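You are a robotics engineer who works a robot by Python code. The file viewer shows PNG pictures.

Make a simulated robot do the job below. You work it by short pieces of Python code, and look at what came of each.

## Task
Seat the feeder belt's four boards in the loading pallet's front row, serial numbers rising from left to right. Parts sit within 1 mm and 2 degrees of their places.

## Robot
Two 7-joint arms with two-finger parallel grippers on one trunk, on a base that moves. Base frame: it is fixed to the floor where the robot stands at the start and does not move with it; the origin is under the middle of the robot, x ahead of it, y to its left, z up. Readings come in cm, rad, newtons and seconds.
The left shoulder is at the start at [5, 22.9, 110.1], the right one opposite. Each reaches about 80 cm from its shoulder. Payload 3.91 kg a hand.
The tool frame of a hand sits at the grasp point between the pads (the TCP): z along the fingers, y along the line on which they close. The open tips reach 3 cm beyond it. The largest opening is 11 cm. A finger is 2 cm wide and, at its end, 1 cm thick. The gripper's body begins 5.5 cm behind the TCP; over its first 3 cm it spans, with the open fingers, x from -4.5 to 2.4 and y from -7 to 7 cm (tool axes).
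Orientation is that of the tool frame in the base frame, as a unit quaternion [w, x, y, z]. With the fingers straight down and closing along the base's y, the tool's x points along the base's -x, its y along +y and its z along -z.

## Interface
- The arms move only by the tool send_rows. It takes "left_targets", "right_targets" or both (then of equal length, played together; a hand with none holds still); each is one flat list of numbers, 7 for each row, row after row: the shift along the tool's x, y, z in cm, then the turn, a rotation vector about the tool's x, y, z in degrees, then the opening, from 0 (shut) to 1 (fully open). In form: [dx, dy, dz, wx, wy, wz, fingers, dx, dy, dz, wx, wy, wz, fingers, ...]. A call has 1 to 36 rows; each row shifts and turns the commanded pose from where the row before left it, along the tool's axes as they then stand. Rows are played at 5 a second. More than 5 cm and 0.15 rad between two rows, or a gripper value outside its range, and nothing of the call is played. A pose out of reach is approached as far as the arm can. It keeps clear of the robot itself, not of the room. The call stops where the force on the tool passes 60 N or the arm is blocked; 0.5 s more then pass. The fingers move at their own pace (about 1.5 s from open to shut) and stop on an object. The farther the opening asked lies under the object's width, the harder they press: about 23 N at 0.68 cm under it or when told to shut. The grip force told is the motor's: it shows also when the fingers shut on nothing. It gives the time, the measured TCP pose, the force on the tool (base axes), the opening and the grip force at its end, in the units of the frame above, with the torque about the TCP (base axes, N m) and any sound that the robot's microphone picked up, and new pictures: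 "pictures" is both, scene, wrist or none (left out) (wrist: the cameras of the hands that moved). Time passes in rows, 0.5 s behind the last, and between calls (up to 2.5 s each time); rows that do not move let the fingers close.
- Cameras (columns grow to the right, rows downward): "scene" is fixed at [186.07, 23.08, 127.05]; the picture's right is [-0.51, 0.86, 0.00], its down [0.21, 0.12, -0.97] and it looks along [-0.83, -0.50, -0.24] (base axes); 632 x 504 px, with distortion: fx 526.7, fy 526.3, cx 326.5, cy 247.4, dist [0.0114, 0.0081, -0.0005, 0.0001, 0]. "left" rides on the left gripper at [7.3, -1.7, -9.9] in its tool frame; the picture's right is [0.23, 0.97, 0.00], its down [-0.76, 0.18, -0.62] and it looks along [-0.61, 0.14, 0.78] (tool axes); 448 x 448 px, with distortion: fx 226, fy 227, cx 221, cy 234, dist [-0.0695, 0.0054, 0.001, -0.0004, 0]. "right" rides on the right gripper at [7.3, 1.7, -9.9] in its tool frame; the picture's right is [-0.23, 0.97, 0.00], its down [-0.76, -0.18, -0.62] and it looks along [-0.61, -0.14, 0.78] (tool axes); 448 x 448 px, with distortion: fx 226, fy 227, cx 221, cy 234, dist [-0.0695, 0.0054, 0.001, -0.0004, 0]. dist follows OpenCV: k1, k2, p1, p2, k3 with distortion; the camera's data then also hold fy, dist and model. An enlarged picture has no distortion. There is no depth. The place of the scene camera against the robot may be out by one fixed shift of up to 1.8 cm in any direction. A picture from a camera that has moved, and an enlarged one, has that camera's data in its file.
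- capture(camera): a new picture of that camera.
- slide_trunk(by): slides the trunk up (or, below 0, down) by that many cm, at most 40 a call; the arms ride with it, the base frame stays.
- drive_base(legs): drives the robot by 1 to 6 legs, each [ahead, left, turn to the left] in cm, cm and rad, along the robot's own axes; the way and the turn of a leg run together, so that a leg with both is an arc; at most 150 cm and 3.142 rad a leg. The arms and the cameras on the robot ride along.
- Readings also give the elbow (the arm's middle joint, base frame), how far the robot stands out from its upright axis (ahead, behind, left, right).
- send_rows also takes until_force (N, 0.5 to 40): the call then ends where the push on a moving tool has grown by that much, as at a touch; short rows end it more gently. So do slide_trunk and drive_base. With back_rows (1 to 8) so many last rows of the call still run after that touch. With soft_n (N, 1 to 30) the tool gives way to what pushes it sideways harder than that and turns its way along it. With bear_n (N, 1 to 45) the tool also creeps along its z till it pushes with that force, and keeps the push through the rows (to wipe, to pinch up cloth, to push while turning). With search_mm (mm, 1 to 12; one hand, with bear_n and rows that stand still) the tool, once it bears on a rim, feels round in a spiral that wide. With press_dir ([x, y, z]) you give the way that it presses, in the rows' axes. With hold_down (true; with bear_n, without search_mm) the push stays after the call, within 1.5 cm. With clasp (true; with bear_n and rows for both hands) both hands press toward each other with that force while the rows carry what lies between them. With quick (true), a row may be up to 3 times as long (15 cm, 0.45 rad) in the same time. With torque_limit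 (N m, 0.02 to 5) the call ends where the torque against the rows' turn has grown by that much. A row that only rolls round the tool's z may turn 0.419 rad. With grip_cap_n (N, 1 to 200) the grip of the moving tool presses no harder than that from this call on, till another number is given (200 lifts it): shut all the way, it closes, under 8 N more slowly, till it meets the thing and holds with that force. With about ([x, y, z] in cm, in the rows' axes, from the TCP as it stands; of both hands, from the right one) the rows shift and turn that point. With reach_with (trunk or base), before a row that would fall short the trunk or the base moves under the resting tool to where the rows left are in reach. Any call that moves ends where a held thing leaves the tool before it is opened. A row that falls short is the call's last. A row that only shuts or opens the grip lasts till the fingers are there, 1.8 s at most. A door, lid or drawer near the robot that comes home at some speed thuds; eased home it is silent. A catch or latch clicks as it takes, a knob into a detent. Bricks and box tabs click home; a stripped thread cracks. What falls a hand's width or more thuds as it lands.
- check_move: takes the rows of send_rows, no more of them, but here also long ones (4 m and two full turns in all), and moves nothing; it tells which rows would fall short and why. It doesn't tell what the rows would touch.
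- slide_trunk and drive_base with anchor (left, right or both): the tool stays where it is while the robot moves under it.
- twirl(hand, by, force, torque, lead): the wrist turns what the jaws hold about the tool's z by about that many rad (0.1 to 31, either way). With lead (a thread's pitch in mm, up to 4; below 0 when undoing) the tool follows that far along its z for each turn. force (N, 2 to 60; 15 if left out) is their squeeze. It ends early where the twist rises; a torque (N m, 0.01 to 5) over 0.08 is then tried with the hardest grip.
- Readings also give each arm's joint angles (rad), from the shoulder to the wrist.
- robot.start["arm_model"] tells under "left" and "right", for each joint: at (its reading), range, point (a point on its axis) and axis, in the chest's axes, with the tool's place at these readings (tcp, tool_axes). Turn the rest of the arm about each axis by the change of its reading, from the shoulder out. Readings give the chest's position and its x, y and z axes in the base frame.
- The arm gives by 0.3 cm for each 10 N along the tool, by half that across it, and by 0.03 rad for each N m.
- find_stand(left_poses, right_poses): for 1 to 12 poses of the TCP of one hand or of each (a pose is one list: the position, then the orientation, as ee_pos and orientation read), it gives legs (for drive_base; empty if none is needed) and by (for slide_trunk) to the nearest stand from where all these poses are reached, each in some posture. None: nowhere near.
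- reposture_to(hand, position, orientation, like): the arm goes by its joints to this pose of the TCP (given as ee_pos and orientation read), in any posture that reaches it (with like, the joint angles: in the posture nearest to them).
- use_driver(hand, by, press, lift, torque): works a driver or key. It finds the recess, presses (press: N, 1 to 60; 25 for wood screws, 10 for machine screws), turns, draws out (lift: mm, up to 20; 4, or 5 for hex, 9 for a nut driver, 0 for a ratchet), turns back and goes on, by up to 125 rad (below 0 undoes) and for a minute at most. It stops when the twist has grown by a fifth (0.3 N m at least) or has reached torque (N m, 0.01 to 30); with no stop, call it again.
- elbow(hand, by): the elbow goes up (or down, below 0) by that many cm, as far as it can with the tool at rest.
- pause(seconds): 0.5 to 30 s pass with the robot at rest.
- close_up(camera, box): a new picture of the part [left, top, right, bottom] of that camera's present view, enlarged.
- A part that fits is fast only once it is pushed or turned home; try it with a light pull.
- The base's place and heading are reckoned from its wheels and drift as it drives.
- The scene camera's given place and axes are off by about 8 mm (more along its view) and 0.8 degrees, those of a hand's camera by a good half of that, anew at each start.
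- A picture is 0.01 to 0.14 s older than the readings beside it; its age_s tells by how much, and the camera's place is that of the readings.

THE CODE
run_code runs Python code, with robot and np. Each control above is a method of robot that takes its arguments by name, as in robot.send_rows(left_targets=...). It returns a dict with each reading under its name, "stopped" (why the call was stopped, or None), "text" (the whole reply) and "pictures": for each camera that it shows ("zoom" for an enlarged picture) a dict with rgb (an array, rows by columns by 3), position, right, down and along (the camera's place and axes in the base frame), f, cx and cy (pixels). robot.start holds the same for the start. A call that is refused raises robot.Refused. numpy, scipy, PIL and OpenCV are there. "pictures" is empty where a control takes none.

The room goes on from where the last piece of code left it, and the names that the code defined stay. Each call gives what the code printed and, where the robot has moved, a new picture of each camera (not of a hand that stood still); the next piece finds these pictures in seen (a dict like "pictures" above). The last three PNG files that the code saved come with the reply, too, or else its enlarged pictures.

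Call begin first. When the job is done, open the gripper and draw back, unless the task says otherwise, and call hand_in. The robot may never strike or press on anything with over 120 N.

Request:
begin()

```text
The code runs in /workdir/runs/start0.
time_s: 0.0
left_ee_pos: [46.94, 9.77, 129.29]
left_orientation: [0.001, -0.001, 1.0, -0.001]
left_ft_force: [0.7, -0.1, 0.0]
left_torque: [-0.02, -0.01, -0.01]
left_width: 11.02
left_gripper_force: 0.1
left_joint angles: [2.484, 0.091, -2.073, 0.742, -0.681, 2.011, -2.524]
left_elbow: [24.61, 24.22, 134.06]
right_ee_pos: [34.93, -22.84, 124.32]
right_orientation: [0.0, 0.0, 1.0, 0.0]
right_ft_force: [-0.2, 0.3, 1.5]
right_torque: [-0.01, -0.04, -0.03]
right_width: 10.98
right_gripper_force: 0.1
right_joint angles: [-0.222, 2.498, 0.824, 1.63, -0.613, 1.806, -2.449]
right_elbow: [12.02, -40.26, 134.87]
trunk travel left (down, up): [-32.1, 18.2]
robot x, y, heading: [-0.35, -0.1, 0.0]
stands out: [51.8, 29.5, 31.4, 47.8]
chest position: [-0.06, 0.15, 110.1]
chest axes: [[1.0, 0.0, 0.0], [0.0, 1.0, 0.0], [0.0, 0.0, 1.0]]
at 0 s; pictures: scene, right, left
```

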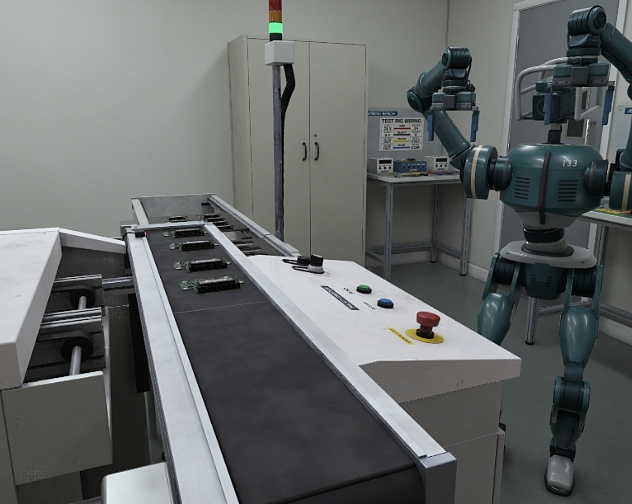

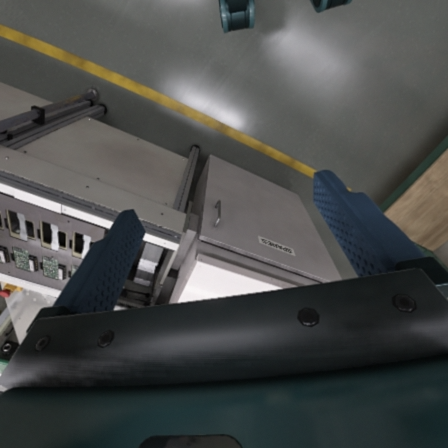

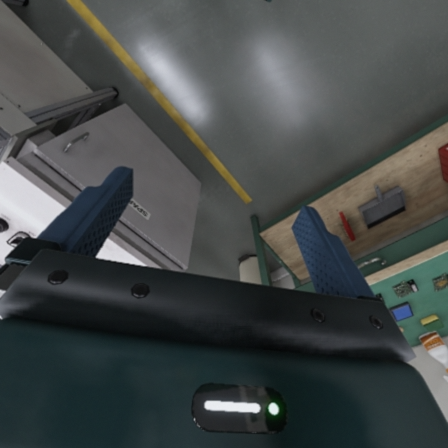

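```python
from PIL import Image
import numpy as np
print(robot.start.keys())
for k,v in robot.start['pictures'].items():
    print(k,{a:b for a,b in v.items() if a!='rgb'})
print(robot.start['arm_model'])
print(robot.start['text'])
r=robot.close_up(camera='scene',box=[110,170,350,330])
print(r.keys())
Image.fromarray(r['pictures']['zoom']['rgb']).save('a.png')
r=robot.close_up(camera='right',box=[0,160,180,340])
Image.fromarray(r['pictures']['zoom']['rgb']).save('b.png')
print({a:b for a,b in r['pictures']['zoom'].items() if a!='rgb'}, r['pictures']['zoom']['rgb'].shape)
```

```text
dict_keys(['stopped', 'text', 'time_s', 'left_ee_pos', 'left_orientation', 'left_ft_force', 'left_torque', 'left_width', 'left_gripper_force', 'left_joint angles', 'left_elbow', 'right_ee_pos', 'right_orientation', 'right_ft_force', 'right_torque', 'right_width', 'right_gripper_force', 'right_joint angles', 'right_elbow', 'trunk travel left (down, up)', 'robot x, y, heading', 'stands out', 'chest position', 'chest axes', 'pictures', 'arm_model'])
scene {'position': array([186.07,  23.08, 127.05]), 'right': array([-0.511 ,  0.8596,  0.    ]), 'down': array([ 0.2063,  0.1226, -0.9708]), 'along': array([-0.8345, -0.496 , -0.24  ]), 'f': 526.7, 'cx': 326.5, 'cy': 247.4, 'fy': 526.3, 'dist': array([ 0.0114,  0.0081, -0.0005,  0.0001,  0.    ]), 'model': 'radial', 'age_s': 0.036}
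right {'position': array([ 27.5 , -20.99, 134.44]), 'right': array([2.283e-01, 9.736e-01, 8.000e-04]), 'down': array([ 0.762 , -0.1792,  0.6222]), 'along': array([ 0.606 , -0.1414, -0.7829]), 'f': 226.0, 'cx': 221.0, 'cy': 234.0, 'fy': 227.0, 'dist': array([-0.0695,  0.0054,  0.001 , -0.0004,  0.    ]), 'model': 'radial', 'age_s': 0.031}
left {'position': array([ 39.75,   8.08, 139.22]), 'right': array([-0.2305,  0.9731, -0.0011]), 'down': array([0.7611, 0.181 , 0.6229]), 'along': array([ 0.6064,  0.1427, -0.7823]), 'f': 226.0, 'cx': 221.0, 'cy': 234.0, 'fy': 227.0, 'dist': array([-0.0695,  0.0054,  0.001 , -0.0004,  0.    ]), 'model': 'radial', 'age_s': 0.037}
{'left': {'at': [2.48413, 0.09076, -2.07275, 0.74089, -0.68068, 2.00992, -2.5241], 'range': [[-1.15192, 2.96706], [-0.40143, 2.56563], [-2.56563, 2.56563], [0.03491, 2.51327], [-2.86234, 2.86234], [-2.00713, 2.00713], [-3.00197, 3.00197]], 'point': [[5.0, 16.46, 0.0], [5.0, 22.9, 0.0], [10.66, 23.74, 7.33], [24.72, 23.96, 23.98], [32.0, 20.36, 29.47], [47.08, 9.7, 38.15], [47.08, 9.69, 32.65]], 'axis': [[0.0, -1.0, 0.0], [-0.7916, 0.0, 0.6111], [-0.6085, -0.0906, -0.7883], [0.6673, 0.4792, -0.5702], [-0.7389, 0.5224, -0.4256], [0.5777, 0.8163, -0.0009], [0.0001, 0.001, 1.0]], 'slides': [False, False, False, False, False, False, False], 'tcp': [47.08, 9.68, 19.15], 'tool_axes': [[-1.0, -0.0017, 0.0001], [-0.0017, 1.0, -0.001], [-0.0001, -0.001, -1.0]]}, 'right': {'at': [-0.22148, 2.49739, 0.8238, 1.63014, -0.61279, 1.80659, -2.448], 'range': [[-1.15192, 2.96706], [-0.40143, 2.56563], [-2.56563, 2.56563], [0.03491, 2.51327], [-2.86234, 2.86234], [-2.00713, 2.00713], [-3.00197, 3.00197]], 'point': [[5.0, -16.46, 0.0], [5.0, -22.9, 0.0], [6.63, -28.48, 7.25], [11.96, -40.34, 24.74], [19.58, -35.51, 28.58], [34.84, -22.83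, 33.35], [34.84, -22.83, 27.85]], 'axis': [[0.0, -1.0, 0.0], [-0.9756, 0.0, 0.2196], [0.1756, -0.6005, 0.7801], [-0.6262, 0.5433, 0.5592], [0.7478, 0.6213, 0.2339], [-0.639, 0.7692, 0.0], [0.0002, 0.0001, -1.0]], 'slides': [False, False, False, False, False, False, False], 'tcp': [34.84, -22.83, 14.35], 'tool_axes': [[-1.0, 0.0004, -0.0002], [0.0004, 1.0, 0.0001], [0.0002, 0.0001, -1.0]]}}
time_s: 0.0
left_ee_pos: [46.94, 9.77, 129.29]
left_orientation: [0.001, -0.001, 1.0, -0.001]
left_ft_force: [0.7, -0.1, 0.0]
left_torque: [-0.02, -0.01, -0.01]
left_width: 11.02
left_gripper_force: 0.1
left_joint angles: [2.484, 0.091, -2.073, 0.742, -0.681, 2.011, -2.524]
left_elbow: [24.61, 24.22, 134.06]
right_ee_pos: [34.93, -22.84, 124.32]
right_orientation: [0.0, 0.0, 1.0, 0.0]
right_ft_force: [-0.2, 0.3, 1.5]
right_torque: [-0.01, -0.04, -0.03]
right_width: 10.98
right_gripper_force: 0.1
right_joint angles: [-0.222, 2.498, 0.824, 1.63, -0.613, 1.806, -2.449]
right_elbow: [12.02, -40.26, 134.87]
trunk travel left (down, up): [-32.1, 18.2]
robot x, y, heading: [-0.35, -0.1, 0.0]
stands out: [51.8, 29.5, 31.4, 47.8]
chest position: [-0.06, 0.15, 110.1]
chest axes: [[1.0, 0.0, 0.0], [0.0, 1.0, 0.0], [0.0, 0.0, 1.0]]
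dict_keys(['stopped', 'text', '2.64 times; it has an f, cx and cy of its own', 'pictures'])
{'position': array([ 27.5 , -20.99, 134.44]), 'right': array([2.283e-01, 9.736e-01, 8.000e-04]), 'down': array([ 0.762 , -0.1792,  0.6222]), 'along': array([ 0.606 , -0.1414, -0.7829]), 'f': 505.7, 'cx': 539.8, 'cy': 185.0, 'age_s': 0.031} (448, 448, 3)
at 0 s; pictures: a.png, b.png
```

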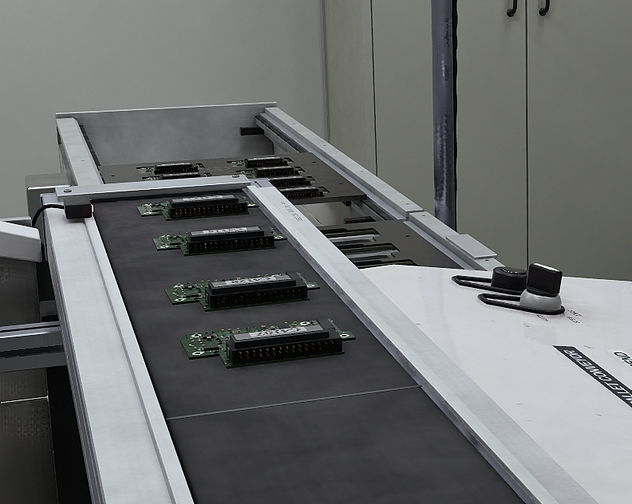

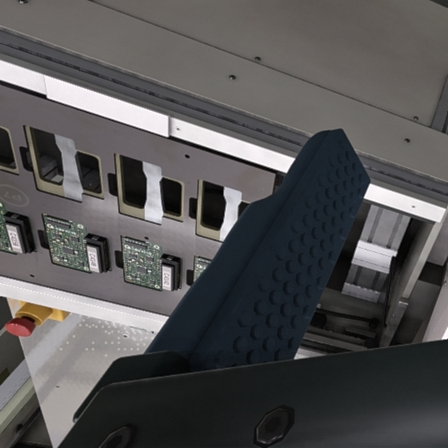

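```python
import cv2
from scipy.spatial.transform import Rotation as Rot
def ray(p,u,v):
    f=p['f']; fy=p.get('fy',f)
    if 'dist' in p and p['dist'] is not None:
        K=np.array([[f,0,p['cx']],[0,fy,p['cy']],[0,0,1.]])
        x,y=cv2.undistortPointsIter(np.array([[[u,v]]],float),K,np.array(p['dist'],float),None,None,(3,50,1e-9)).ravel()
    else:
        x=(u-p['cx'])/f; y=(v-p['cy'])/fy
    d=np.array(p['right'])*x+np.array(p['down'])*y+np.array(p['along'])
    return np.array(p['position'],float),d/np.linalg.norm(d)
def onz(p,u,v,z):
    o,d=ray(p,u,v); return o+d*(z-o[2])/d[2]
def proj(p,X):
    X=np.atleast_2d(np.array(X,float))-np.array(p['position'])
    c=np.stack([X@p['right'],X@p['down'],X@p['along']],1)
    f=p['f']; fy=p.get('fy',f)
    K=np.array([[f,0,p['cx']],[0,fy,p['cy']],[0,0,1.]])
    d=np.array(p['dist'],float) if 'dist' in p else np.zeros(5)
    return cv2.projectPoints(c,np.zeros(3),np.zeros(3),K,d)[0].reshape(-1,2)
def tri(obs):
    A=np.zeros((3,3));b=np.zeros(3);rs=[]
    for p,u,v in obs:
        o,d=ray(p,u,v); M=np.eye(3)-np.outer(d,d); A+=M; b+=M@o; rs.append((o,M))
    X=np.linalg.solve(A,b)
    return X,[float(np.linalg.norm(M@(X-o))) for o,M in rs]
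np.set_printoptions(precision=3,suppress=True)
S=robot.start['pictures']
for uv in [(0,28),(160,95),(314,175)]: print('floor R',onz(S['right'],*uv,0))
for uv in [(72,0),(160,100),(247,200)]: print('floor L',onz(S['left'],*uv,0))
for uv in [(95,95),(195,150)]: print('leg',onz(S['right'],*uv,0))
for z in (80,90,95):
  print(z)
  for uv in [(18,222),(50,235),(80,243),(22,258),(53,268),(0,183),(175,243)]: print(onz(S['right'],*uv,z))
  for uv in [(210,285),(203,264),(195,246),(187,232),(427,320),(415,465),(242,502),(520,360),(240,238)]: print('  sc',uv,onz(S['scene'],*uv,z))
```

```text
floor R [ -15.013 -119.436    0.   ]
floor R [ 34.276 -55.176   0.   ]
floor R [98.437 23.568  0.   ]
floor L [ 29.569 -65.079   0.   ]
floor L [ 64.495 -20.508   0.   ]
floor L [113.721  44.282   0.   ]
leg [ 25.222 -88.723   0.   ]
leg [ 66.427 -45.805   0.   ]
80
[ 50.416 -91.394  80.   ]
[ 57.403 -84.387  80.   ]
[ 62.703 -76.473  80.   ]
[  63.9   -102.452   80.   ]
[ 70.909 -94.162  80.   ]
[ 37.935 -86.465  80.   ]
[ 69.831 -45.915  80.   ]
  sc (210, 285) [ 78.57  -79.931  80.   ]
  sc (203, 264) [ 62.94  -97.501  80.   ]
  sc (195, 246) [  45.871 -117.762   80.   ]
  sc (187, 232) [  29.284 -138.547   80.   ]
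  sc (427, 320) [ 72.368 -16.583  80.   ]
  sc (415, 465) [124.739   0.95   80.   ]
  sc (242, 502) [142.683 -15.07   80.   ]
  sc (520, 360) [83.231  6.807 80.   ]
  sc (240, 238) [  26.697 -112.002   80.   ]
90
[ 46.206 -78.461  90.   ]
[ 51.911 -72.741  90.   ]
[ 56.237 -66.282  90.   ]
[ 57.213 -87.489  90.   ]
[ 62.935 -80.721  90.   ]
[ 36.018 -74.438  90.   ]
[ 62.055 -41.337  90.   ]
  sc (210, 285) [101.418 -58.037  90.   ]
  sc (203, 264) [ 89.11  -71.873  90.   ]
  sc (195, 246) [ 75.669 -87.827  90.   ]
  sc (187, 232) [  62.607 -104.195   90.   ]
  sc (427, 320) [96.534 -8.153 90.   ]
  sc (415, 465) [137.774   5.653  90.   ]
  sc (242, 502) [151.904  -6.962  90.   ]
  sc (520, 360) [105.089  10.266  90.   ]
  sc (240, 238) [ 60.57  -83.292  90.   ]
95
[ 44.102 -71.995  95.   ]
[ 49.164 -66.919  95.   ]
[ 53.003 -61.186  95.   ]
[ 53.87  -80.007  95.   ]
[ 58.949 -74.001  95.   ]
[ 35.06  -68.424  95.   ]
[ 58.167 -39.048  95.   ]
  sc (210, 285) [112.842 -47.09   95.   ]
  sc (203, 264) [102.195 -59.059  95.   ]
  sc (195, 246) [ 90.568 -72.86   95.   ]
  sc (187, 232) [ 79.269 -87.019  95.   ]
  sc (427, 320) [108.617  -3.938  95.   ]
  sc (415, 465) [144.292   8.005  95.   ]
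  sc (242, 502) [156.515  -2.908  95.   ]
  sc (520, 360) [116.017  11.995  95.   ]
  sc (240, 238) [ 77.507 -68.936  95.   ]
at 0 s; pictures: none, as the robot has not moved
```

```python
r=robot.drive_base(legs=[[0,0,-0.663],[15,0,0]])
print(r['text'])
```

```text
time_s: 3.0
left_ee_pos: [54.5, -31.42, 129.14]
left_orientation: [-0.003, 0.331, 0.944, -0.001]
left_ft_force: [0.6, 0.6, -0.6]
left_torque: [0.01, 0.06, 0.03]
left_width: 11.02
left_gripper_force: 0.0
left_joint angles: [2.484, 0.091, -2.073, 0.738, -0.681, 2.011, -2.525]
left_elbow: [45.38, -6.17, 133.8]
right_ee_pos: [24.71, -49.12, 124.4]
right_orientation: [-0.002, 0.332, 0.943, 0.001]
right_ft_force: [0.3, -0.5, -0.5]
right_torque: [0.05, 0.03, 0.0]
right_width: 10.98
right_gripper_force: 0.0
right_joint angles: [-0.222, 2.498, 0.824, 1.628, -0.613, 1.808, -2.449]
right_elbow: [-4.61, -48.38, 134.99]
trunk travel left (down, up): [-32.1, 18.2]
robot x, y, heading: [11.03, -8.96, -0.677]
stands out: [52.2, 29.5, 31.3, 47.8]
chest position: [11.76, -9.49, 110.05]
chest axes: [[0.7798, -0.6261, -0.0028], [0.6261, 0.7798, 0.0], [0.0022, -0.0018, 1.0]]
at 3 s; pictures: scene, right, left
```

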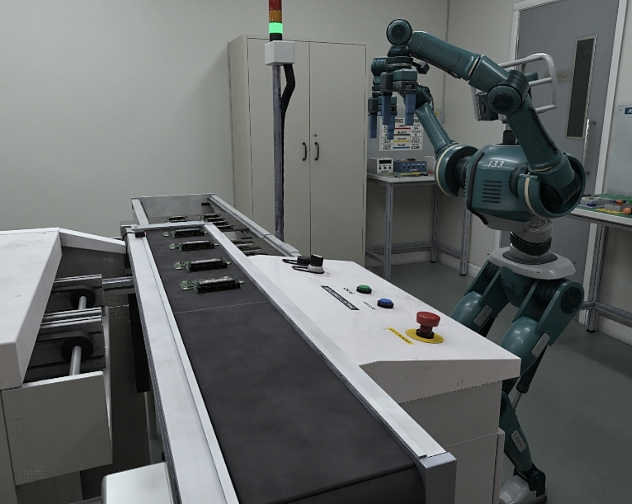

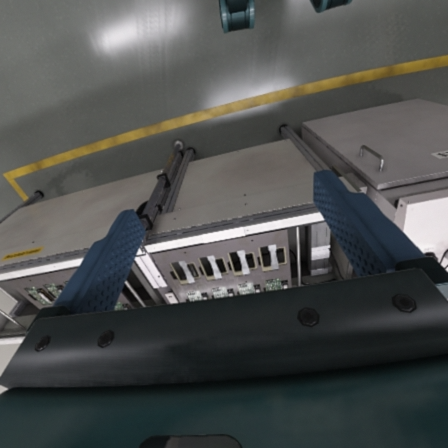

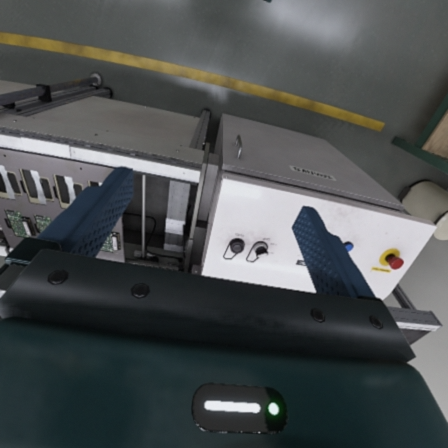

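```python
P1=dict(seen)
def zoom(cam,box,name=None):
    p=robot.close_up(camera=cam,box=[int(b) for b in box])['pictures']['zoom']
    if name: Image.fromarray(p['rgb']).save(name)
    return p
z1=zoom('right',[140,180,320,360],'a.png')
z2=zoom('left',[0,110,160,270],'b.png')
H0=-0.665
def RM(h): return np.array([[np.cos(h),-np.sin(h),0],[np.sin(h),np.cos(h),0],[0,0,1]])
def toM(X): return RM(H0).T@np.array(X,float)
def fromM(X): return RM(H0)@np.array(X,float)
for uv in [(8,175),(200,117),(440,62),(178,146)]: print('floor R',toM(onz(P1['right'],*uv,0)))
for uv in [(0,38),(200,78),(380,126),(97,79)]: print('floor L',toM(onz(P1['left'],*uv,0)))
X,e=tri([(P1['left'],395,263),(P1['scene'],427,317)]);print('estop',toM(X),e)
X,e=tri([(P1['left'],236,246),(P1['scene'],303,259)]);print('knob',toM(X),e)
X,e=tri([(P1['right'],272,257),(S['right'],88,245)]);print('pocket',toM(X),e)
X,e=tri([(P1['right'],214,267),(S['right'],22,224),(P1['left'],5,181)]);print('pocket',toM(X),e)
```

```text
floor R [  62.967 -173.109    0.   ]
floor R [ 63.858 -38.883   0.   ]
floor R [63.401 88.121  0.   ]
floor R [ 75.8   -55.945   0.   ]
floor L [  63.395 -104.69     0.   ]
floor L [63.805 -1.655  0.   ]
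floor L [ 62.06  105.997   0.   ]
floor L [ 74.632 -55.204   0.   ]
estop [88.061 65.199 96.001] [0.5787103608049504, 0.5787103608049448]
knob [93.503 19.628 94.223] [0.7799989454617711, 0.7799989454617723]
pocket [ 93.944 -17.991  82.726] [0.503501053301628, 0.5035010533016254]
pocket [ 83.849 -33.333  93.397] [0.40901415641249733, 2.933436108199774, 2.650470105856739]
at 3 s; pictures: a.png, b.png
```

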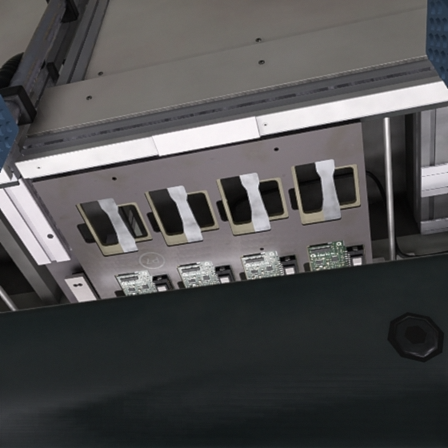

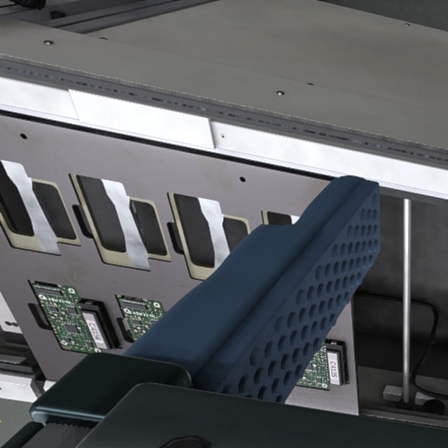

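```python
r=robot.drive_base(legs=[[28,4,0.012]])
print(r['text'])
LAST=r
def q2R(q): return Rot.from_quat([q[1],q[2],q[3],q[0]]).as_matrix()
def R2q(R):
    x,y,z,w=Rot.from_matrix(R).as_quat(); return [float(w),float(x),float(y),float(z)]
def pose(h,r=None):
    r=r or LAST
    return np.array(r[h+'_ee_pos'],float),q2R(r[h+'_orientation'])
print(toM(pose('left')[0]),toM(pose('right')[0]))
```

```text
time_s: 5.3
left_ee_pos: [78.5, -45.83, 129.43]
left_orientation: [0.0, 0.331, 0.943, 0.0]
left_ft_force: [0.4, -1.1, 0.9]
left_torque: [-0.02, 0.04, 0.05]
left_width: 11.02
left_gripper_force: 0.0
left_joint angles: [2.484, 0.091, -2.073, 0.742, -0.681, 2.011, -2.524]
left_elbow: [69.9, -20.67, 134.21]
right_ee_pos: [48.55, -63.4, 124.53]
right_orientation: [0.0, 0.332, 0.943, 0.0]
right_ft_force: [-0.2, -0.2, 0.4]
right_torque: [0.0, 0.04, 0.02]
right_width: 10.98
right_gripper_force: 0.0
right_joint angles: [-0.222, 2.498, 0.824, 1.63, -0.613, 1.806, -2.449]
right_elbow: [20.09, -62.79, 134.92]
trunk travel left (down, up): [-32.1, 18.2]
robot x, y, heading: [36.02, -23.78, -0.681]
stands out: [51.9, 29.5, 31.4, 47.8]
chest position: [35.85, -23.85, 110.12]
chest axes: [[0.7792, -0.6267, -0.0002], [0.6267, 0.7792, 0.0], [0.0001, -0.0002, 1.0]]
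[ 90.053  12.375 129.43 ] [ 77.326 -19.932 124.53 ]
at 5 s; pictures: scene, right, left
```

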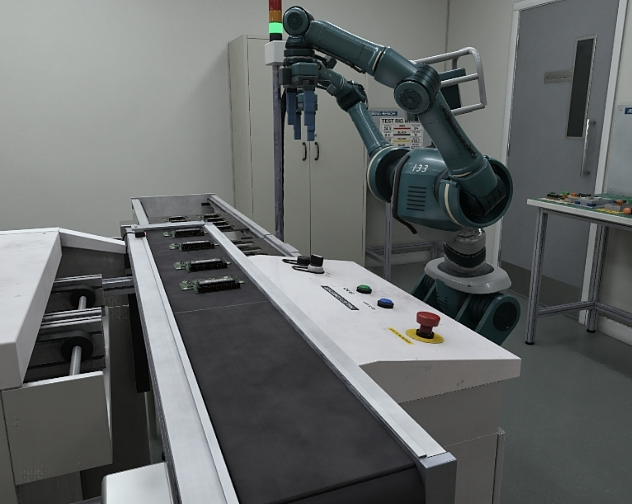

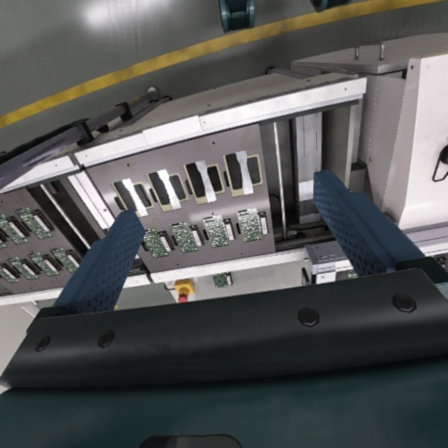

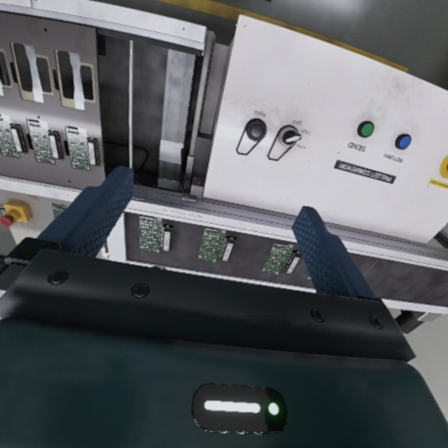

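```python
P2=dict(seen)
z3=zoom('right',[100,120,280,300],'a.png')
z4=zoom('left',[125,150,315,340],'b.png')
z5=zoom('left',[0,30,150,180],'c.png')
```

```text
at 5 s; pictures: a.png, b.png, c.png
```

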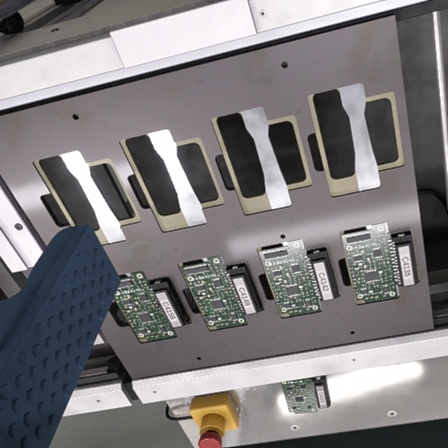

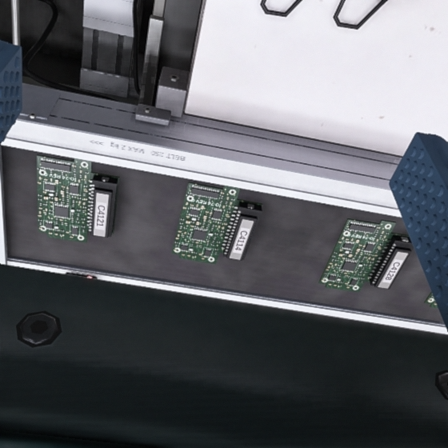

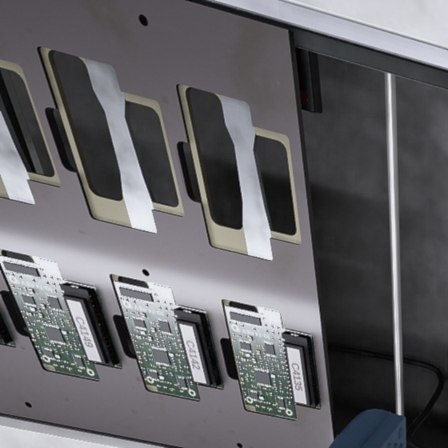

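```python
D0=np.diag([-1.,1,-1])
def ori(yaw=0,pitch=0,roll=0):
    # in machine frame; yaw about z; pitch>0: fingers point backward(toward robot); deg
    return RM(H0)@Rot.from_euler('z',yaw,degrees=True).as_matrix()@Rot.from_euler('y',pitch,degrees=True).as_matrix()@Rot.from_euler('x',roll,degrees=True).as_matrix()@D0
OPEN={'left':1.0,'right':1.0}
def mkrows(p0,R0,p1,R1,op,step=3.0,astep=0.11,nmin=1):
    dv=Rot.from_matrix(R0.T@R1).as_rotvec()
    n=int(max(nmin,np.ceil(np.linalg.norm(p1-p0)/step),np.ceil(np.linalg.norm(dv)/astep)))
    rows=[];Rc=R0.copy()
    for i in range(n):
        d=Rc.T@(p1-p0)/n
        rows.append(list(d)+list(np.degrees(dv/n))+[op])
        Rc=Rc@Rot.from_rotvec(dv/n).as_matrix()
    return rows
def flat(rows): return [float(x) for r in rows for x in r]
def send(h,rows,**kw):
    global LAST
    kw.setdefault('pictures','none')
    r=robot.send_rows(**{h+'_targets':flat(rows)},**kw); LAST=r
    if r['stopped']: print('STOPPED',r['stopped'])
    return r
def goto(h,pM,R=None,op=None,step=3.0,astep=0.11,check=True,hold=0,**kw):
    p0,R0=pose(h); R=R0 if R is None else R
    if op is not None: OPEN[h]=op
    rows=mkrows(p0,R0,fromM(pM),R,OPEN[h],step,astep)
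    rows+=[[0,0,0,0,0,0,OPEN[h]]]*hold
    assert len(rows)<=36
    if check:
        c=robot.check_move(**{h+'_targets':flat(rows)})
        if 'short' in c['text'] and 'no row' not in c['text'].lower(): print('CHECK:',c['text'])
    r=send(h,rows,**kw)
    p,Rn=pose(h)
    print(h,'at',toM(p),'err',toM(p)-np.array(pM),'ang',np.degrees(Rot.from_matrix(Rn@R.T).as_rotvec()),'F',toM(r[h+'_ft_force']),'w',r[h+'_width'],'elb',toM(r[h+'_elbow']))
    return r
for uv in [(237,155),(243,192),(123,187)]: print(toM(onz(P2['right'],*uv,85)))
X,e=tri([(z3,284,65),(z5,143,20),(z1,276,149),(z2,242,179)]);print('hole',toM(X),e)
X,e=tri([(z3,256,236),(z5,146,272),(z1,262,249)]);print('hole',toM(X),e)
X,e=tri([(z4,101,214),(P2['scene'],187,230)]);print('b1',toM(X),e)
X,e=tri([(z4,240,240),(P2['scene'],196,243)]);print('b2',toM(X),e)
X,e=tri([(z4,392,270),(P2['scene'],205,262)]);print('b3',toM(X),e)
p0,R0=pose('right')
print(robot.check_move(right_targets=flat(mkrows(p0,R0,fromM([98,-25,108]),ori(0,0),1)))['text'])
p0,R0=pose('left')
print(robot.check_move(left_targets=flat(mkrows(p0,R0,fromM([105,20,118]),ori(0,0),1)))['text'])
```

```text
[ 87.586 -18.64   85.   ]
[ 96.858 -19.026  85.   ]
[ 88.418 -46.979  85.   ]
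hole [ 83.688 -22.879  85.499] [0.10190265830650894, 0.038758110266277235, 0.23992172709301088, 0.32574800789122643]
hole [100.519 -28.579  85.5  ] [1.9435973486043996, 0.9067377497274308, 1.22516895116411]
b1 [118.278   5.685 100.375] [0.5866514459586188, 0.5866514459586356]
b2 [118.258  19.899 100.51 ] [0.3294454100605667, 0.32944541006056793]
b3 [118.852  36.753 100.688] [0.3382179416214645, 0.3382179416214676]
every row is in reach
left hand would fall short: row 6, 7 (row 6: joint 3, 6 at its end (1 is at the shoulder); short by 1.9 cm and 0.0 rad; the last pose is in reach with the trunk moved by 5.0 cm; with reach_with the robot looks for a place from which the rows are in reach)
at 5 s; pictures: scene
```

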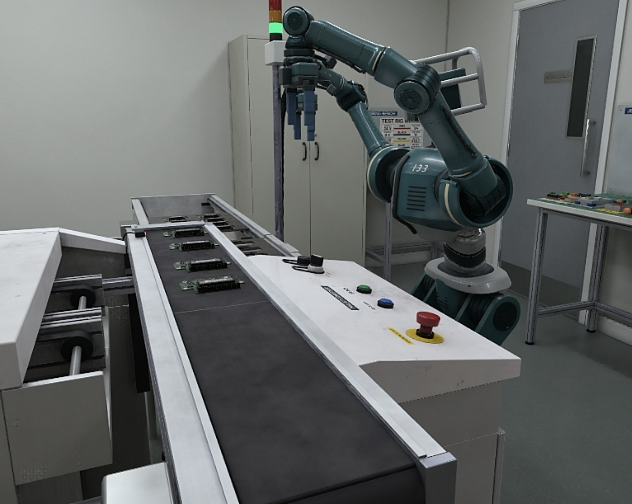

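```python
for uv in [(236,30),(330,10),(236,15)]: print('foot',toM(onz(P2['right'],*uv,3)))
goto('right',[86,-22,116],ori(0,0))
goto('right',[94,-25,106],ori(0,0))
```

```text
foot [59.912 -8.448  3.   ]
foot [61.442 33.51   3.   ]
foot [54.612 -7.313  3.   ]
right at [ 85.871 -21.899 115.81 ] err [-0.129  0.101 -0.19 ] ang [ 0.146  0.071 -0.181] F [ 0.343 -0.113  0.4  ] w 10.98 elb [ 60.914 -38.139 131.04 ]
right at [ 93.962 -25.314 105.87 ] err [-0.038 -0.314 -0.13 ] ang [-0.217  0.075  0.181] F [-0.494  0.63  -0.4  ] w 10.98 elb [ 67.053 -38.027 126.13 ]
at 8 s; pictures: scene, right
```

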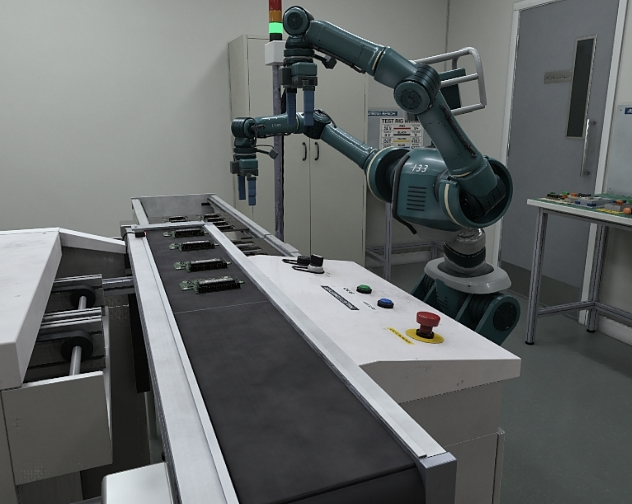

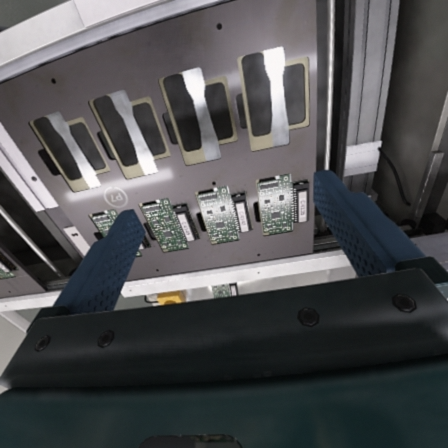

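```python
def snap(cam,box=None,tile=112):
    """capture tiles of enlarged pictures"""
    if box is None: box=[0,0,448,336]
    out=[]
    nx=max(1,int(np.ceil((box[2]-box[0]-tile)/(tile*0.85)))+1); ny=max(1,int(np.ceil((box[3]-box[1]-tile)/(tile*0.85)))+1)
    for y in np.linspace(box[1],max(box[1],box[3]-tile),ny):
        for x in np.linspace(box[0],max(box[0],box[2]-tile),nx):
            out.append(zoom(cam,[round(x),round(y),round(x)+tile,round(y)+tile]))
    return out
def projfast(p,X):
    X=X-np.array(p['position'])
    z=X@p['along']; x=X@p['right']/z; y=X@p['down']/z
    if 'dist' in p:
        k1,k2,p1,p2,k3=p['dist']; r2=x*x+y*y; g=1+k1*r2+k2*r2*r2
        x,y=x*g+2*p1*x*y+p2*(r2+2*x*x), y*g+p1*(r2+2*y*y)+2*p2*x*y
    return x*p['f']+p['cx'], y*p.get('fy',p['f'])+p['cy'], z
def ortho(tiles,a0,a1,l0,l1,z,ppc=30,grid=True,name=None,gs=1):
    if isinstance(tiles,dict): tiles=[tiles]
    H=int(round((a1-a0)*ppc));W=int(round((l1-l0)*ppc))
    A=a1-(np.arange(H)+.5)/ppc; L=l1-(np.arange(W)+.5)/ppc
    G=np.stack([np.repeat(A[:,None],W,1),np.repeat(L[None],H,0),np.full((H,W),z)],-1)@RM(H0).T
    out=np.zeros((H,W,3),np.uint8);best=np.zeros((H,W))
    for p in tiles:
        u,v,zz=projfast(p,G);h,w=p['rgb'].shape[:2]
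        s=np.minimum(np.minimum(u,w-1-u),np.minimum(v,h-1-v))*(zz>0)
        im=cv2.remap(p['rgb'],u.astype(np.float32),v.astype(np.float32),cv2.INTER_CUBIC)
        m=s>best; out[m]=im[m]; best[m]=s[m]
    if name:
        o=out.copy()
        if grid:
            for a in range(int(np.ceil(a0)),int(a1)+1):
                if a%gs: continue
                y=int((a1-a)*ppc); cv2.line(o,(0,y),(8,y),(255,0,0),1); cv2.putText(o,str(a),(10,y+4),0,0.35,(255,60,60),1)
            for l in range(int(np.ceil(l0)),int(l1)+1):
                if l%gs: continue
                x=int((l1-l)*ppc); cv2.line(o,(x,0),(x,8),(255,0,0),1); cv2.putText(o,str(l),(x-10,20),0,0.35,(255,60,60),1)
        Image.fromarray(o).save(name)
    return out
import time
t=time.time()
T1=snap('right',[20,10,340,290]);print(len(T1),time.time()-t)
_=ortho(T1,80,116,-52,-12,85.5,30,name='a.png',gs=2)
```

```text
12 19.770878314971924
at 8 s; pictures: a.png
```

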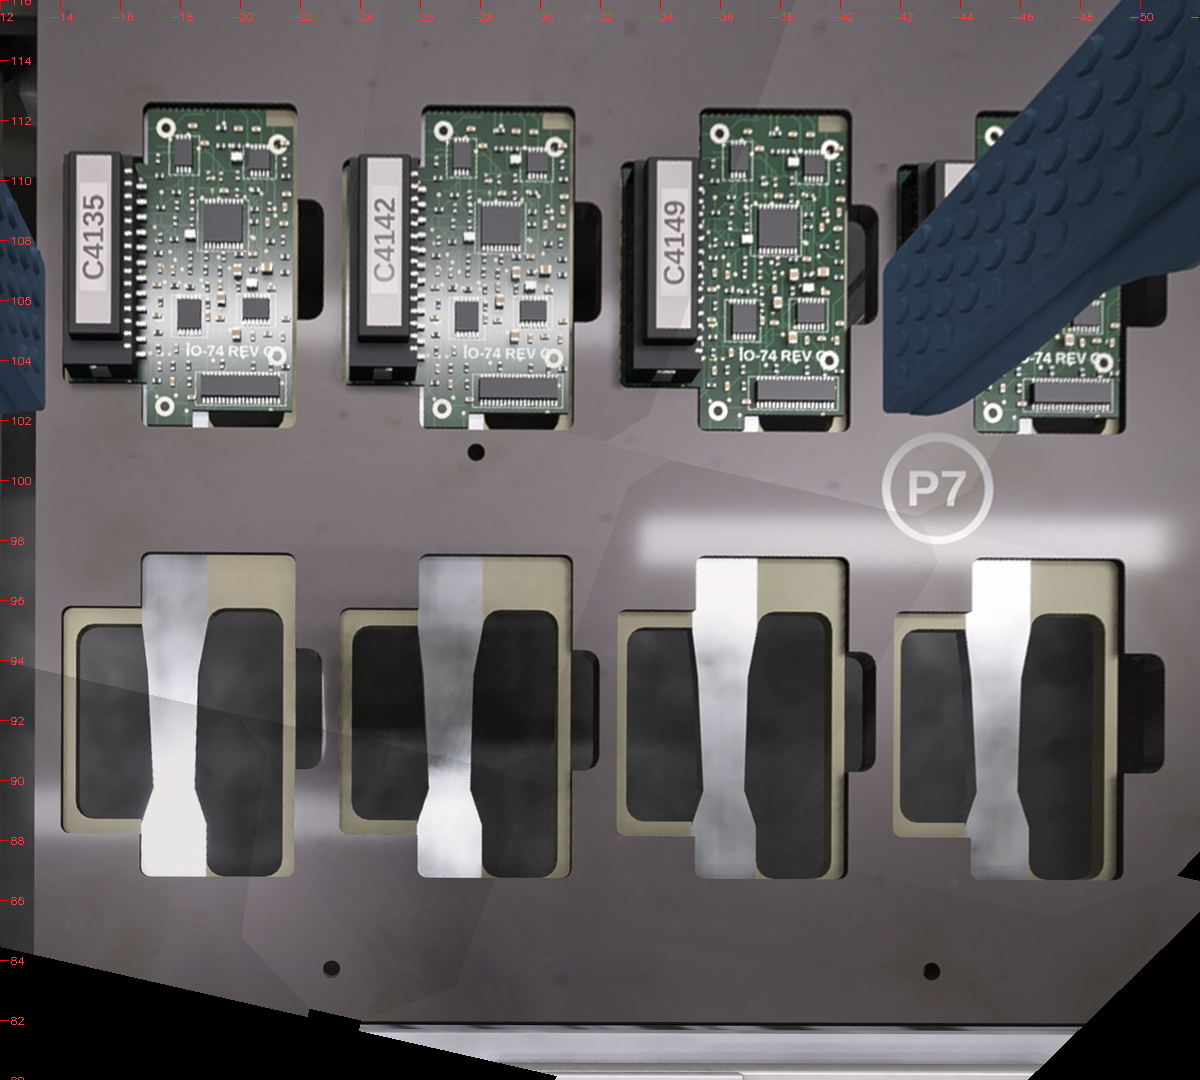

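```python
goto('left',[103,20,123],ori(0,-8))
P3={'left':robot.capture(camera='left')['pictures']['left']}
```

```text
left at [102.813  20.055 122.73 ] err [-0.187  0.055 -0.27 ] ang [ 0.096 -0.049 -0.287] F [-0.568 -0.572  0.   ] w 11.02 elb [ 75.022  22.192 125.72 ]
at 10 s; pictures: scene, left
```

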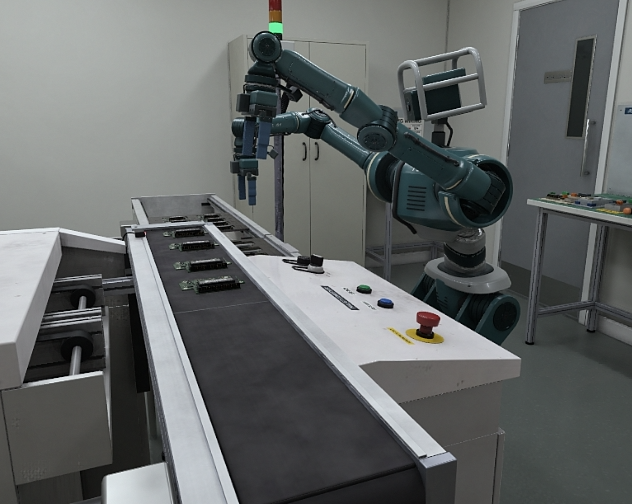

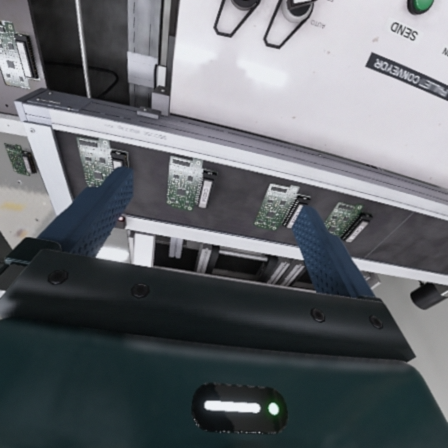

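```python
z6=zoom('left',[150,135,235,220],'a.png')
z7=zoom('left',[305,175,390,260],'b.png')
z8=zoom('left',[10,85,170,245],'c.png')
```

```text
at 10 s; pictures: a.png, b.png, c.png
```

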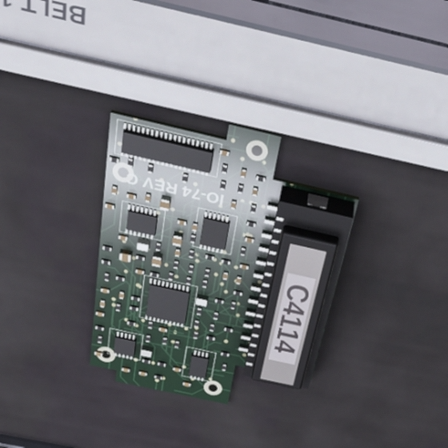

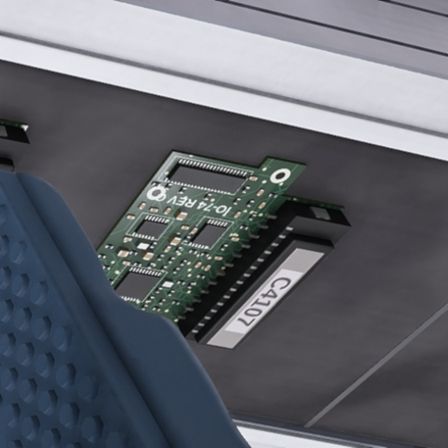

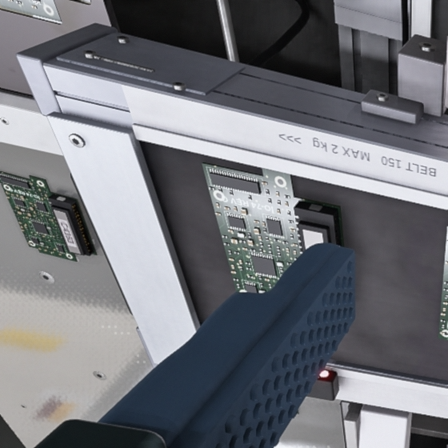

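```python
X,e=tri([(z6,257,150),(z4,231,192)]);print('hole',toM(X),e)
X,e=tri([(z6,212,387),(z4,211,259)]);print('hole',toM(X),e)
X,e=tri([(z6,105,354),(z4,177,250)]);print('hole',toM(X),e)
X,e=tri([(z6,292,316),(z4,241,239)]);print('label',toM(X),e)
X,e=tri([(z8,281,182),(z4,84,164)]);print('hole b1',toM(X),e)
_=ortho([P3['left'],],100,135,-12,62,96.5,14,name='a.png',gs=2)
_=ortho([P2['left'],],70,135,-12,62,94,14,name='b.png',gs=2)
```

```text
hole [111.547  17.631 100.964] [0.09690259310799341, 0.09690259310802851]
hole [120.355  17.478 101.23 ] [0.05438567989139755, 0.054385679891388865]
hole [119.846  13.857 101.207] [0.06421493152034366, 0.06421493152035329]
label [115.911  19.557 102.399] [0.04005045071545352, 0.040050450715432714]
hole b1 [111.467   4.04  100.784] [0.052498236115483245, 0.05249823611549967]
at 10 s; pictures: a.png, b.png
```

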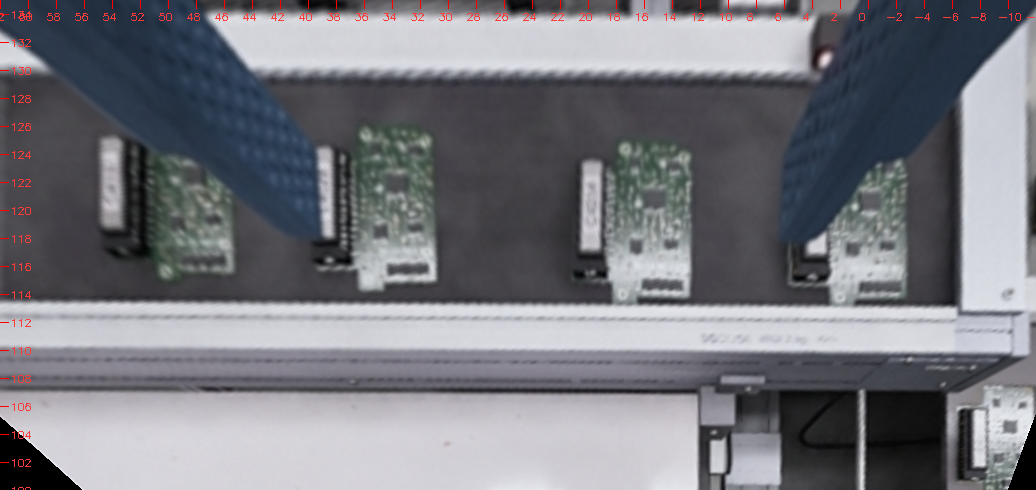

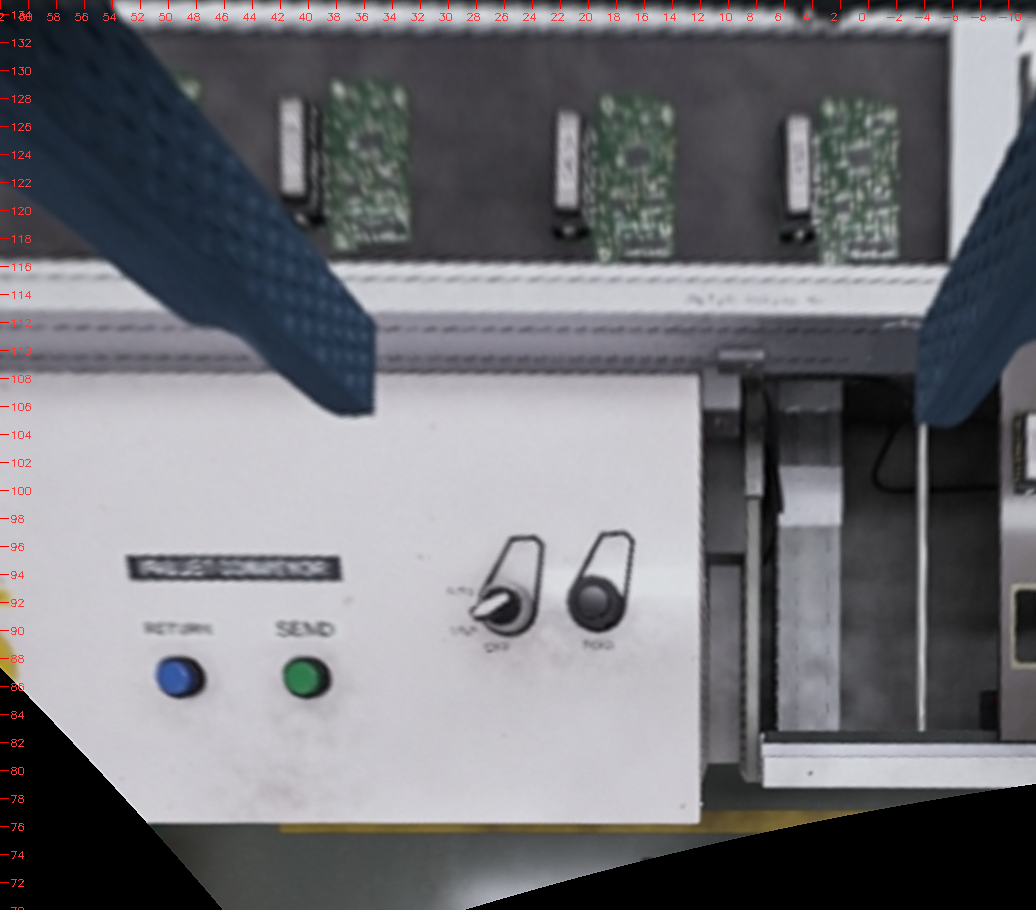

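```python
for uv in [(222,115),(300,133),(238,140),(240,158)]: print('cab',toM(onz(P1['left'],*uv,0)))
X,e=tri([(P1['left'],239,139),(P1['right'],362,147),(P2['right'],357,47)]);print('handle',toM(X),e)
X,e=tri([(P1['left'],241,157),(P1['right'],382,160),(P2['right'],381,45)]);print('handle',toM(X),e)
LAST=robot.slide_trunk(by=10); print(LAST['text'])
goto('left',[80,18,122],ori(0,25))
```

```text
cab [78.947 13.485  0.   ]
cab [77.972 60.57   0.   ]
cab [90.333 25.845  0.   ]
cab [100.673  29.91    0.   ]
handle [74.472 18.007 60.692] [0.021336669529723067, 0.029183421837141312, 0.026238683730094133]
handle [75.07  18.085 72.477] [1.3172937282783386, 0.6001923875600456, 0.7596284036820499]
time_s: 11.7
left_ee_pos: [93.31, -47.86, 132.68]
left_orientation: [0.066, 0.327, 0.942, -0.022]
left_ft_force: [0.2, -0.5, -0.1]
left_torque: [0.05, -0.02, -0.04]
left_width: 11.02
left_gripper_force: 0.0
left_joint angles: [2.129, -0.066, -2.114, 0.063, -0.981, 1.953, -3.005]
left_elbow: [72.17, -28.55, 135.62]
right_ee_pos: [58.34, -77.93, 115.99]
right_orientation: [0.001, 0.325, 0.946, -0.001]
right_ft_force: [-0.1, 0.5, -0.2]
right_torque: [0.02, -0.03, -0.01]
right_width: 10.98
right_gripper_force: 0.1
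right_joint angles: [-0.84, 2.457, 0.88, 1.414, -1.007, 1.503, -2.642]
right_elbow: [28.72, -71.29, 135.92]
trunk travel left (down, up): [-42.1, 8.2]
robot x, y, heading: [36.07, -23.81, -0.681]
stands out: [63.4, 29.5, 29.5, 48.7]
chest position: [35.83, -23.92, 120.02]
chest axes: [[0.7792, -0.6267, -0.0001], [0.6267, 0.7792, 0.0], [0.0001, 0.0, 1.0]]
left at [ 79.712  17.864 122.31 ] err [-0.288 -0.136  0.31 ] ang [-0.205 -0.003  0.005] F [ 0.185 -0.236 -0.7  ] w 11.02 elb [ 67.605  40.597 139.27 ]
at 14 s; pictures: scene, right, left
```

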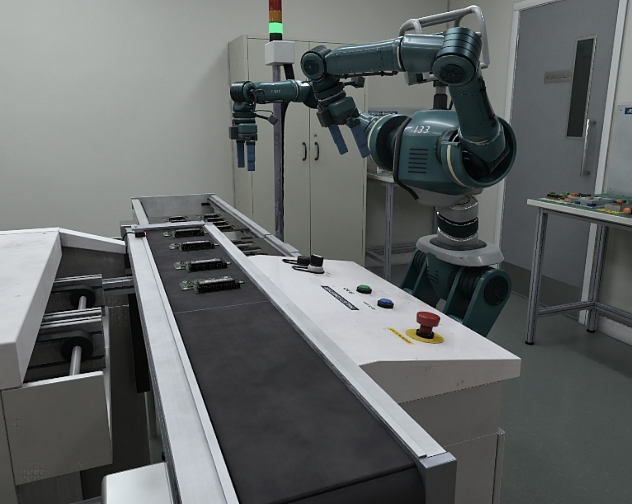

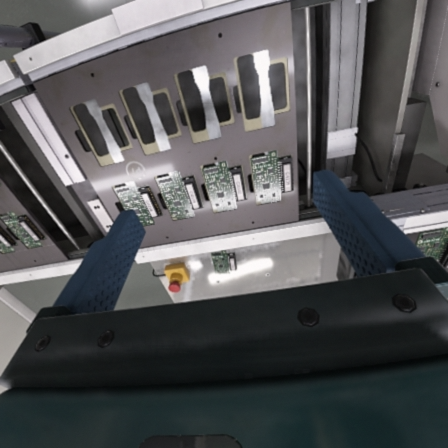

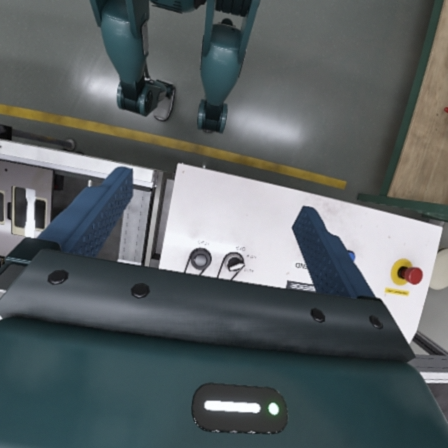

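```python
P4=dict(seen)
for z in (10,30,40):
    print(z,[toM(onz(P4['left'],*uv,z)) for uv in [(212,132),(135,113),(165,120)]])
def PZ(pM,R): return [float(x) for x in fromM(pM)]+R2q(R)
ps=[PZ([117,5.8,104.5],ori()),PZ([117,5.8,112],ori()),PZ([92,-15,89],ori()),PZ([92,-43,89],ori())]
print(robot.find_stand(right_poses=ps)['text'])
print(robot.find_stand(left_poses=ps)['text'])
ps=[PZ([117,5.8,104.5],ori(0,-15)),PZ([117,5.8,112],ori(0,-15)),PZ([92,-15,89],ori(0,-15)),PZ([92,-43,89],ori(0,-15))]
print(robot.find_stand(right_poses=ps)['text'])
print(toM(list(LAST['robot x, y, heading'][:2])+[0]))
```

```text
10 [array([53.902, 18.583, 10.   ]), array([ 53.223, -20.888,  10.   ]), array([53.397, -5.785, 10.   ])]
30 [array([57.642, 18.219, 30.   ]), array([ 57.072, -14.905,  30.   ]), array([57.219, -2.23 , 30.   ])]
40 [array([59.513, 18.037, 40.   ]), array([ 58.997, -11.913,  40.   ]), array([59.129, -0.453, 40.   ])]
legs: [[0.0, 0.0, 1.047]]
by: 0.0
legs: [[0.0, -15.0, 0.0], [0.0, 0.0, -1.047]]
by: 0.0
legs: [[0.0, 0.0, 1.047]]
by: 0.0
[43.068  3.515  0.   ]
at 14 s; pictures: scene
```

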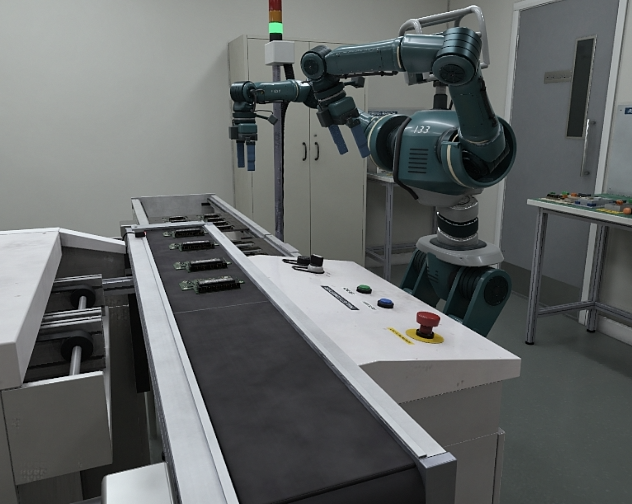

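```python
goto('left',[80,22,126],ori(0,0))
goto('right',[88,-25,118],ori(0,0))
LAST=robot.drive_base(legs=[[5,2.5,0],[0,0,0.54]]); print(LAST['text'])
print(toM(list(LAST['robot x, y, heading'][:2])+[0]))
print(toM(pose('left')[0]),toM(pose('right')[0]))
ps=[PZ([118,5.8,104.5],ori()),PZ([118,5.8,112],ori()),PZ([92,-15,89],ori()),PZ([92,-43,89],ori())]
print(robot.find_stand(right_poses=ps)['text'])
```

```text
left at [ 80.112  21.989 125.81 ] err [ 0.112 -0.011 -0.19 ] ang [-0.217  0.075  0.29 ] F [-0.572  0.568 -0.3  ] w 11.02 elb [ 61.763  45.178 140.28 ]
right at [ 88.039 -25.053 118.17 ] err [ 0.039 -0.053  0.17 ] ang [-0.291 -0.142  0.181] F [ 0.466 -0.27  -0.5  ] w 10.98 elb [ 62.409 -40.97  136.95 ]
time_s: 19.1
left_ee_pos: [80.55, -11.51, 125.78]
left_orientation: [-0.001, 0.064, 0.998, -0.001]
left_ft_force: [0.0, -0.1, -0.1]
left_torque: [-0.01, -0.01, -0.02]
left_width: 11.02
left_gripper_force: 0.0
left_joint angles: [2.594, 0.737, -2.042, 1.822, -0.817, 1.677, -2.18]
left_elbow: [65.28, 14.37, 140.13]
right_ee_pos: [82.12, -59.17, 118.12]
right_orientation: [0.001, 0.066, 0.998, -0.001]
right_ft_force: [0.2, 0.1, 0.0]
right_torque: [0.05, 0.0, 0.01]
right_width: 10.98
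right_gripper_force: 0.1
right_joint angles: [-0.674, 2.339, 0.86, 1.66, -1.0, 1.541, -2.527]
right_elbow: [54.77, -71.7, 136.88]
trunk travel left (down, up): [-42.1, 8.2]
robot x, y, heading: [40.91, -25.1, -0.149]
stands out: [50.2, 29.5, 49.5, 51.6]
chest position: [41.2, -25.0, 120.01]
chest axes: [[0.9895, -0.1444, 0.0], [0.1444, 0.9895, 0.0003], [0.0, -0.0003, 1.0]]
[47.681  5.492  0.   ]
[ 70.488  40.647 125.78 ] [101.133   4.111 118.12 ]
legs: [[-7.5, -7.5, 0.0], [0.0, 0.0, 0.524]]
by: 0.0
at 19 s; pictures: scene, right, left
```

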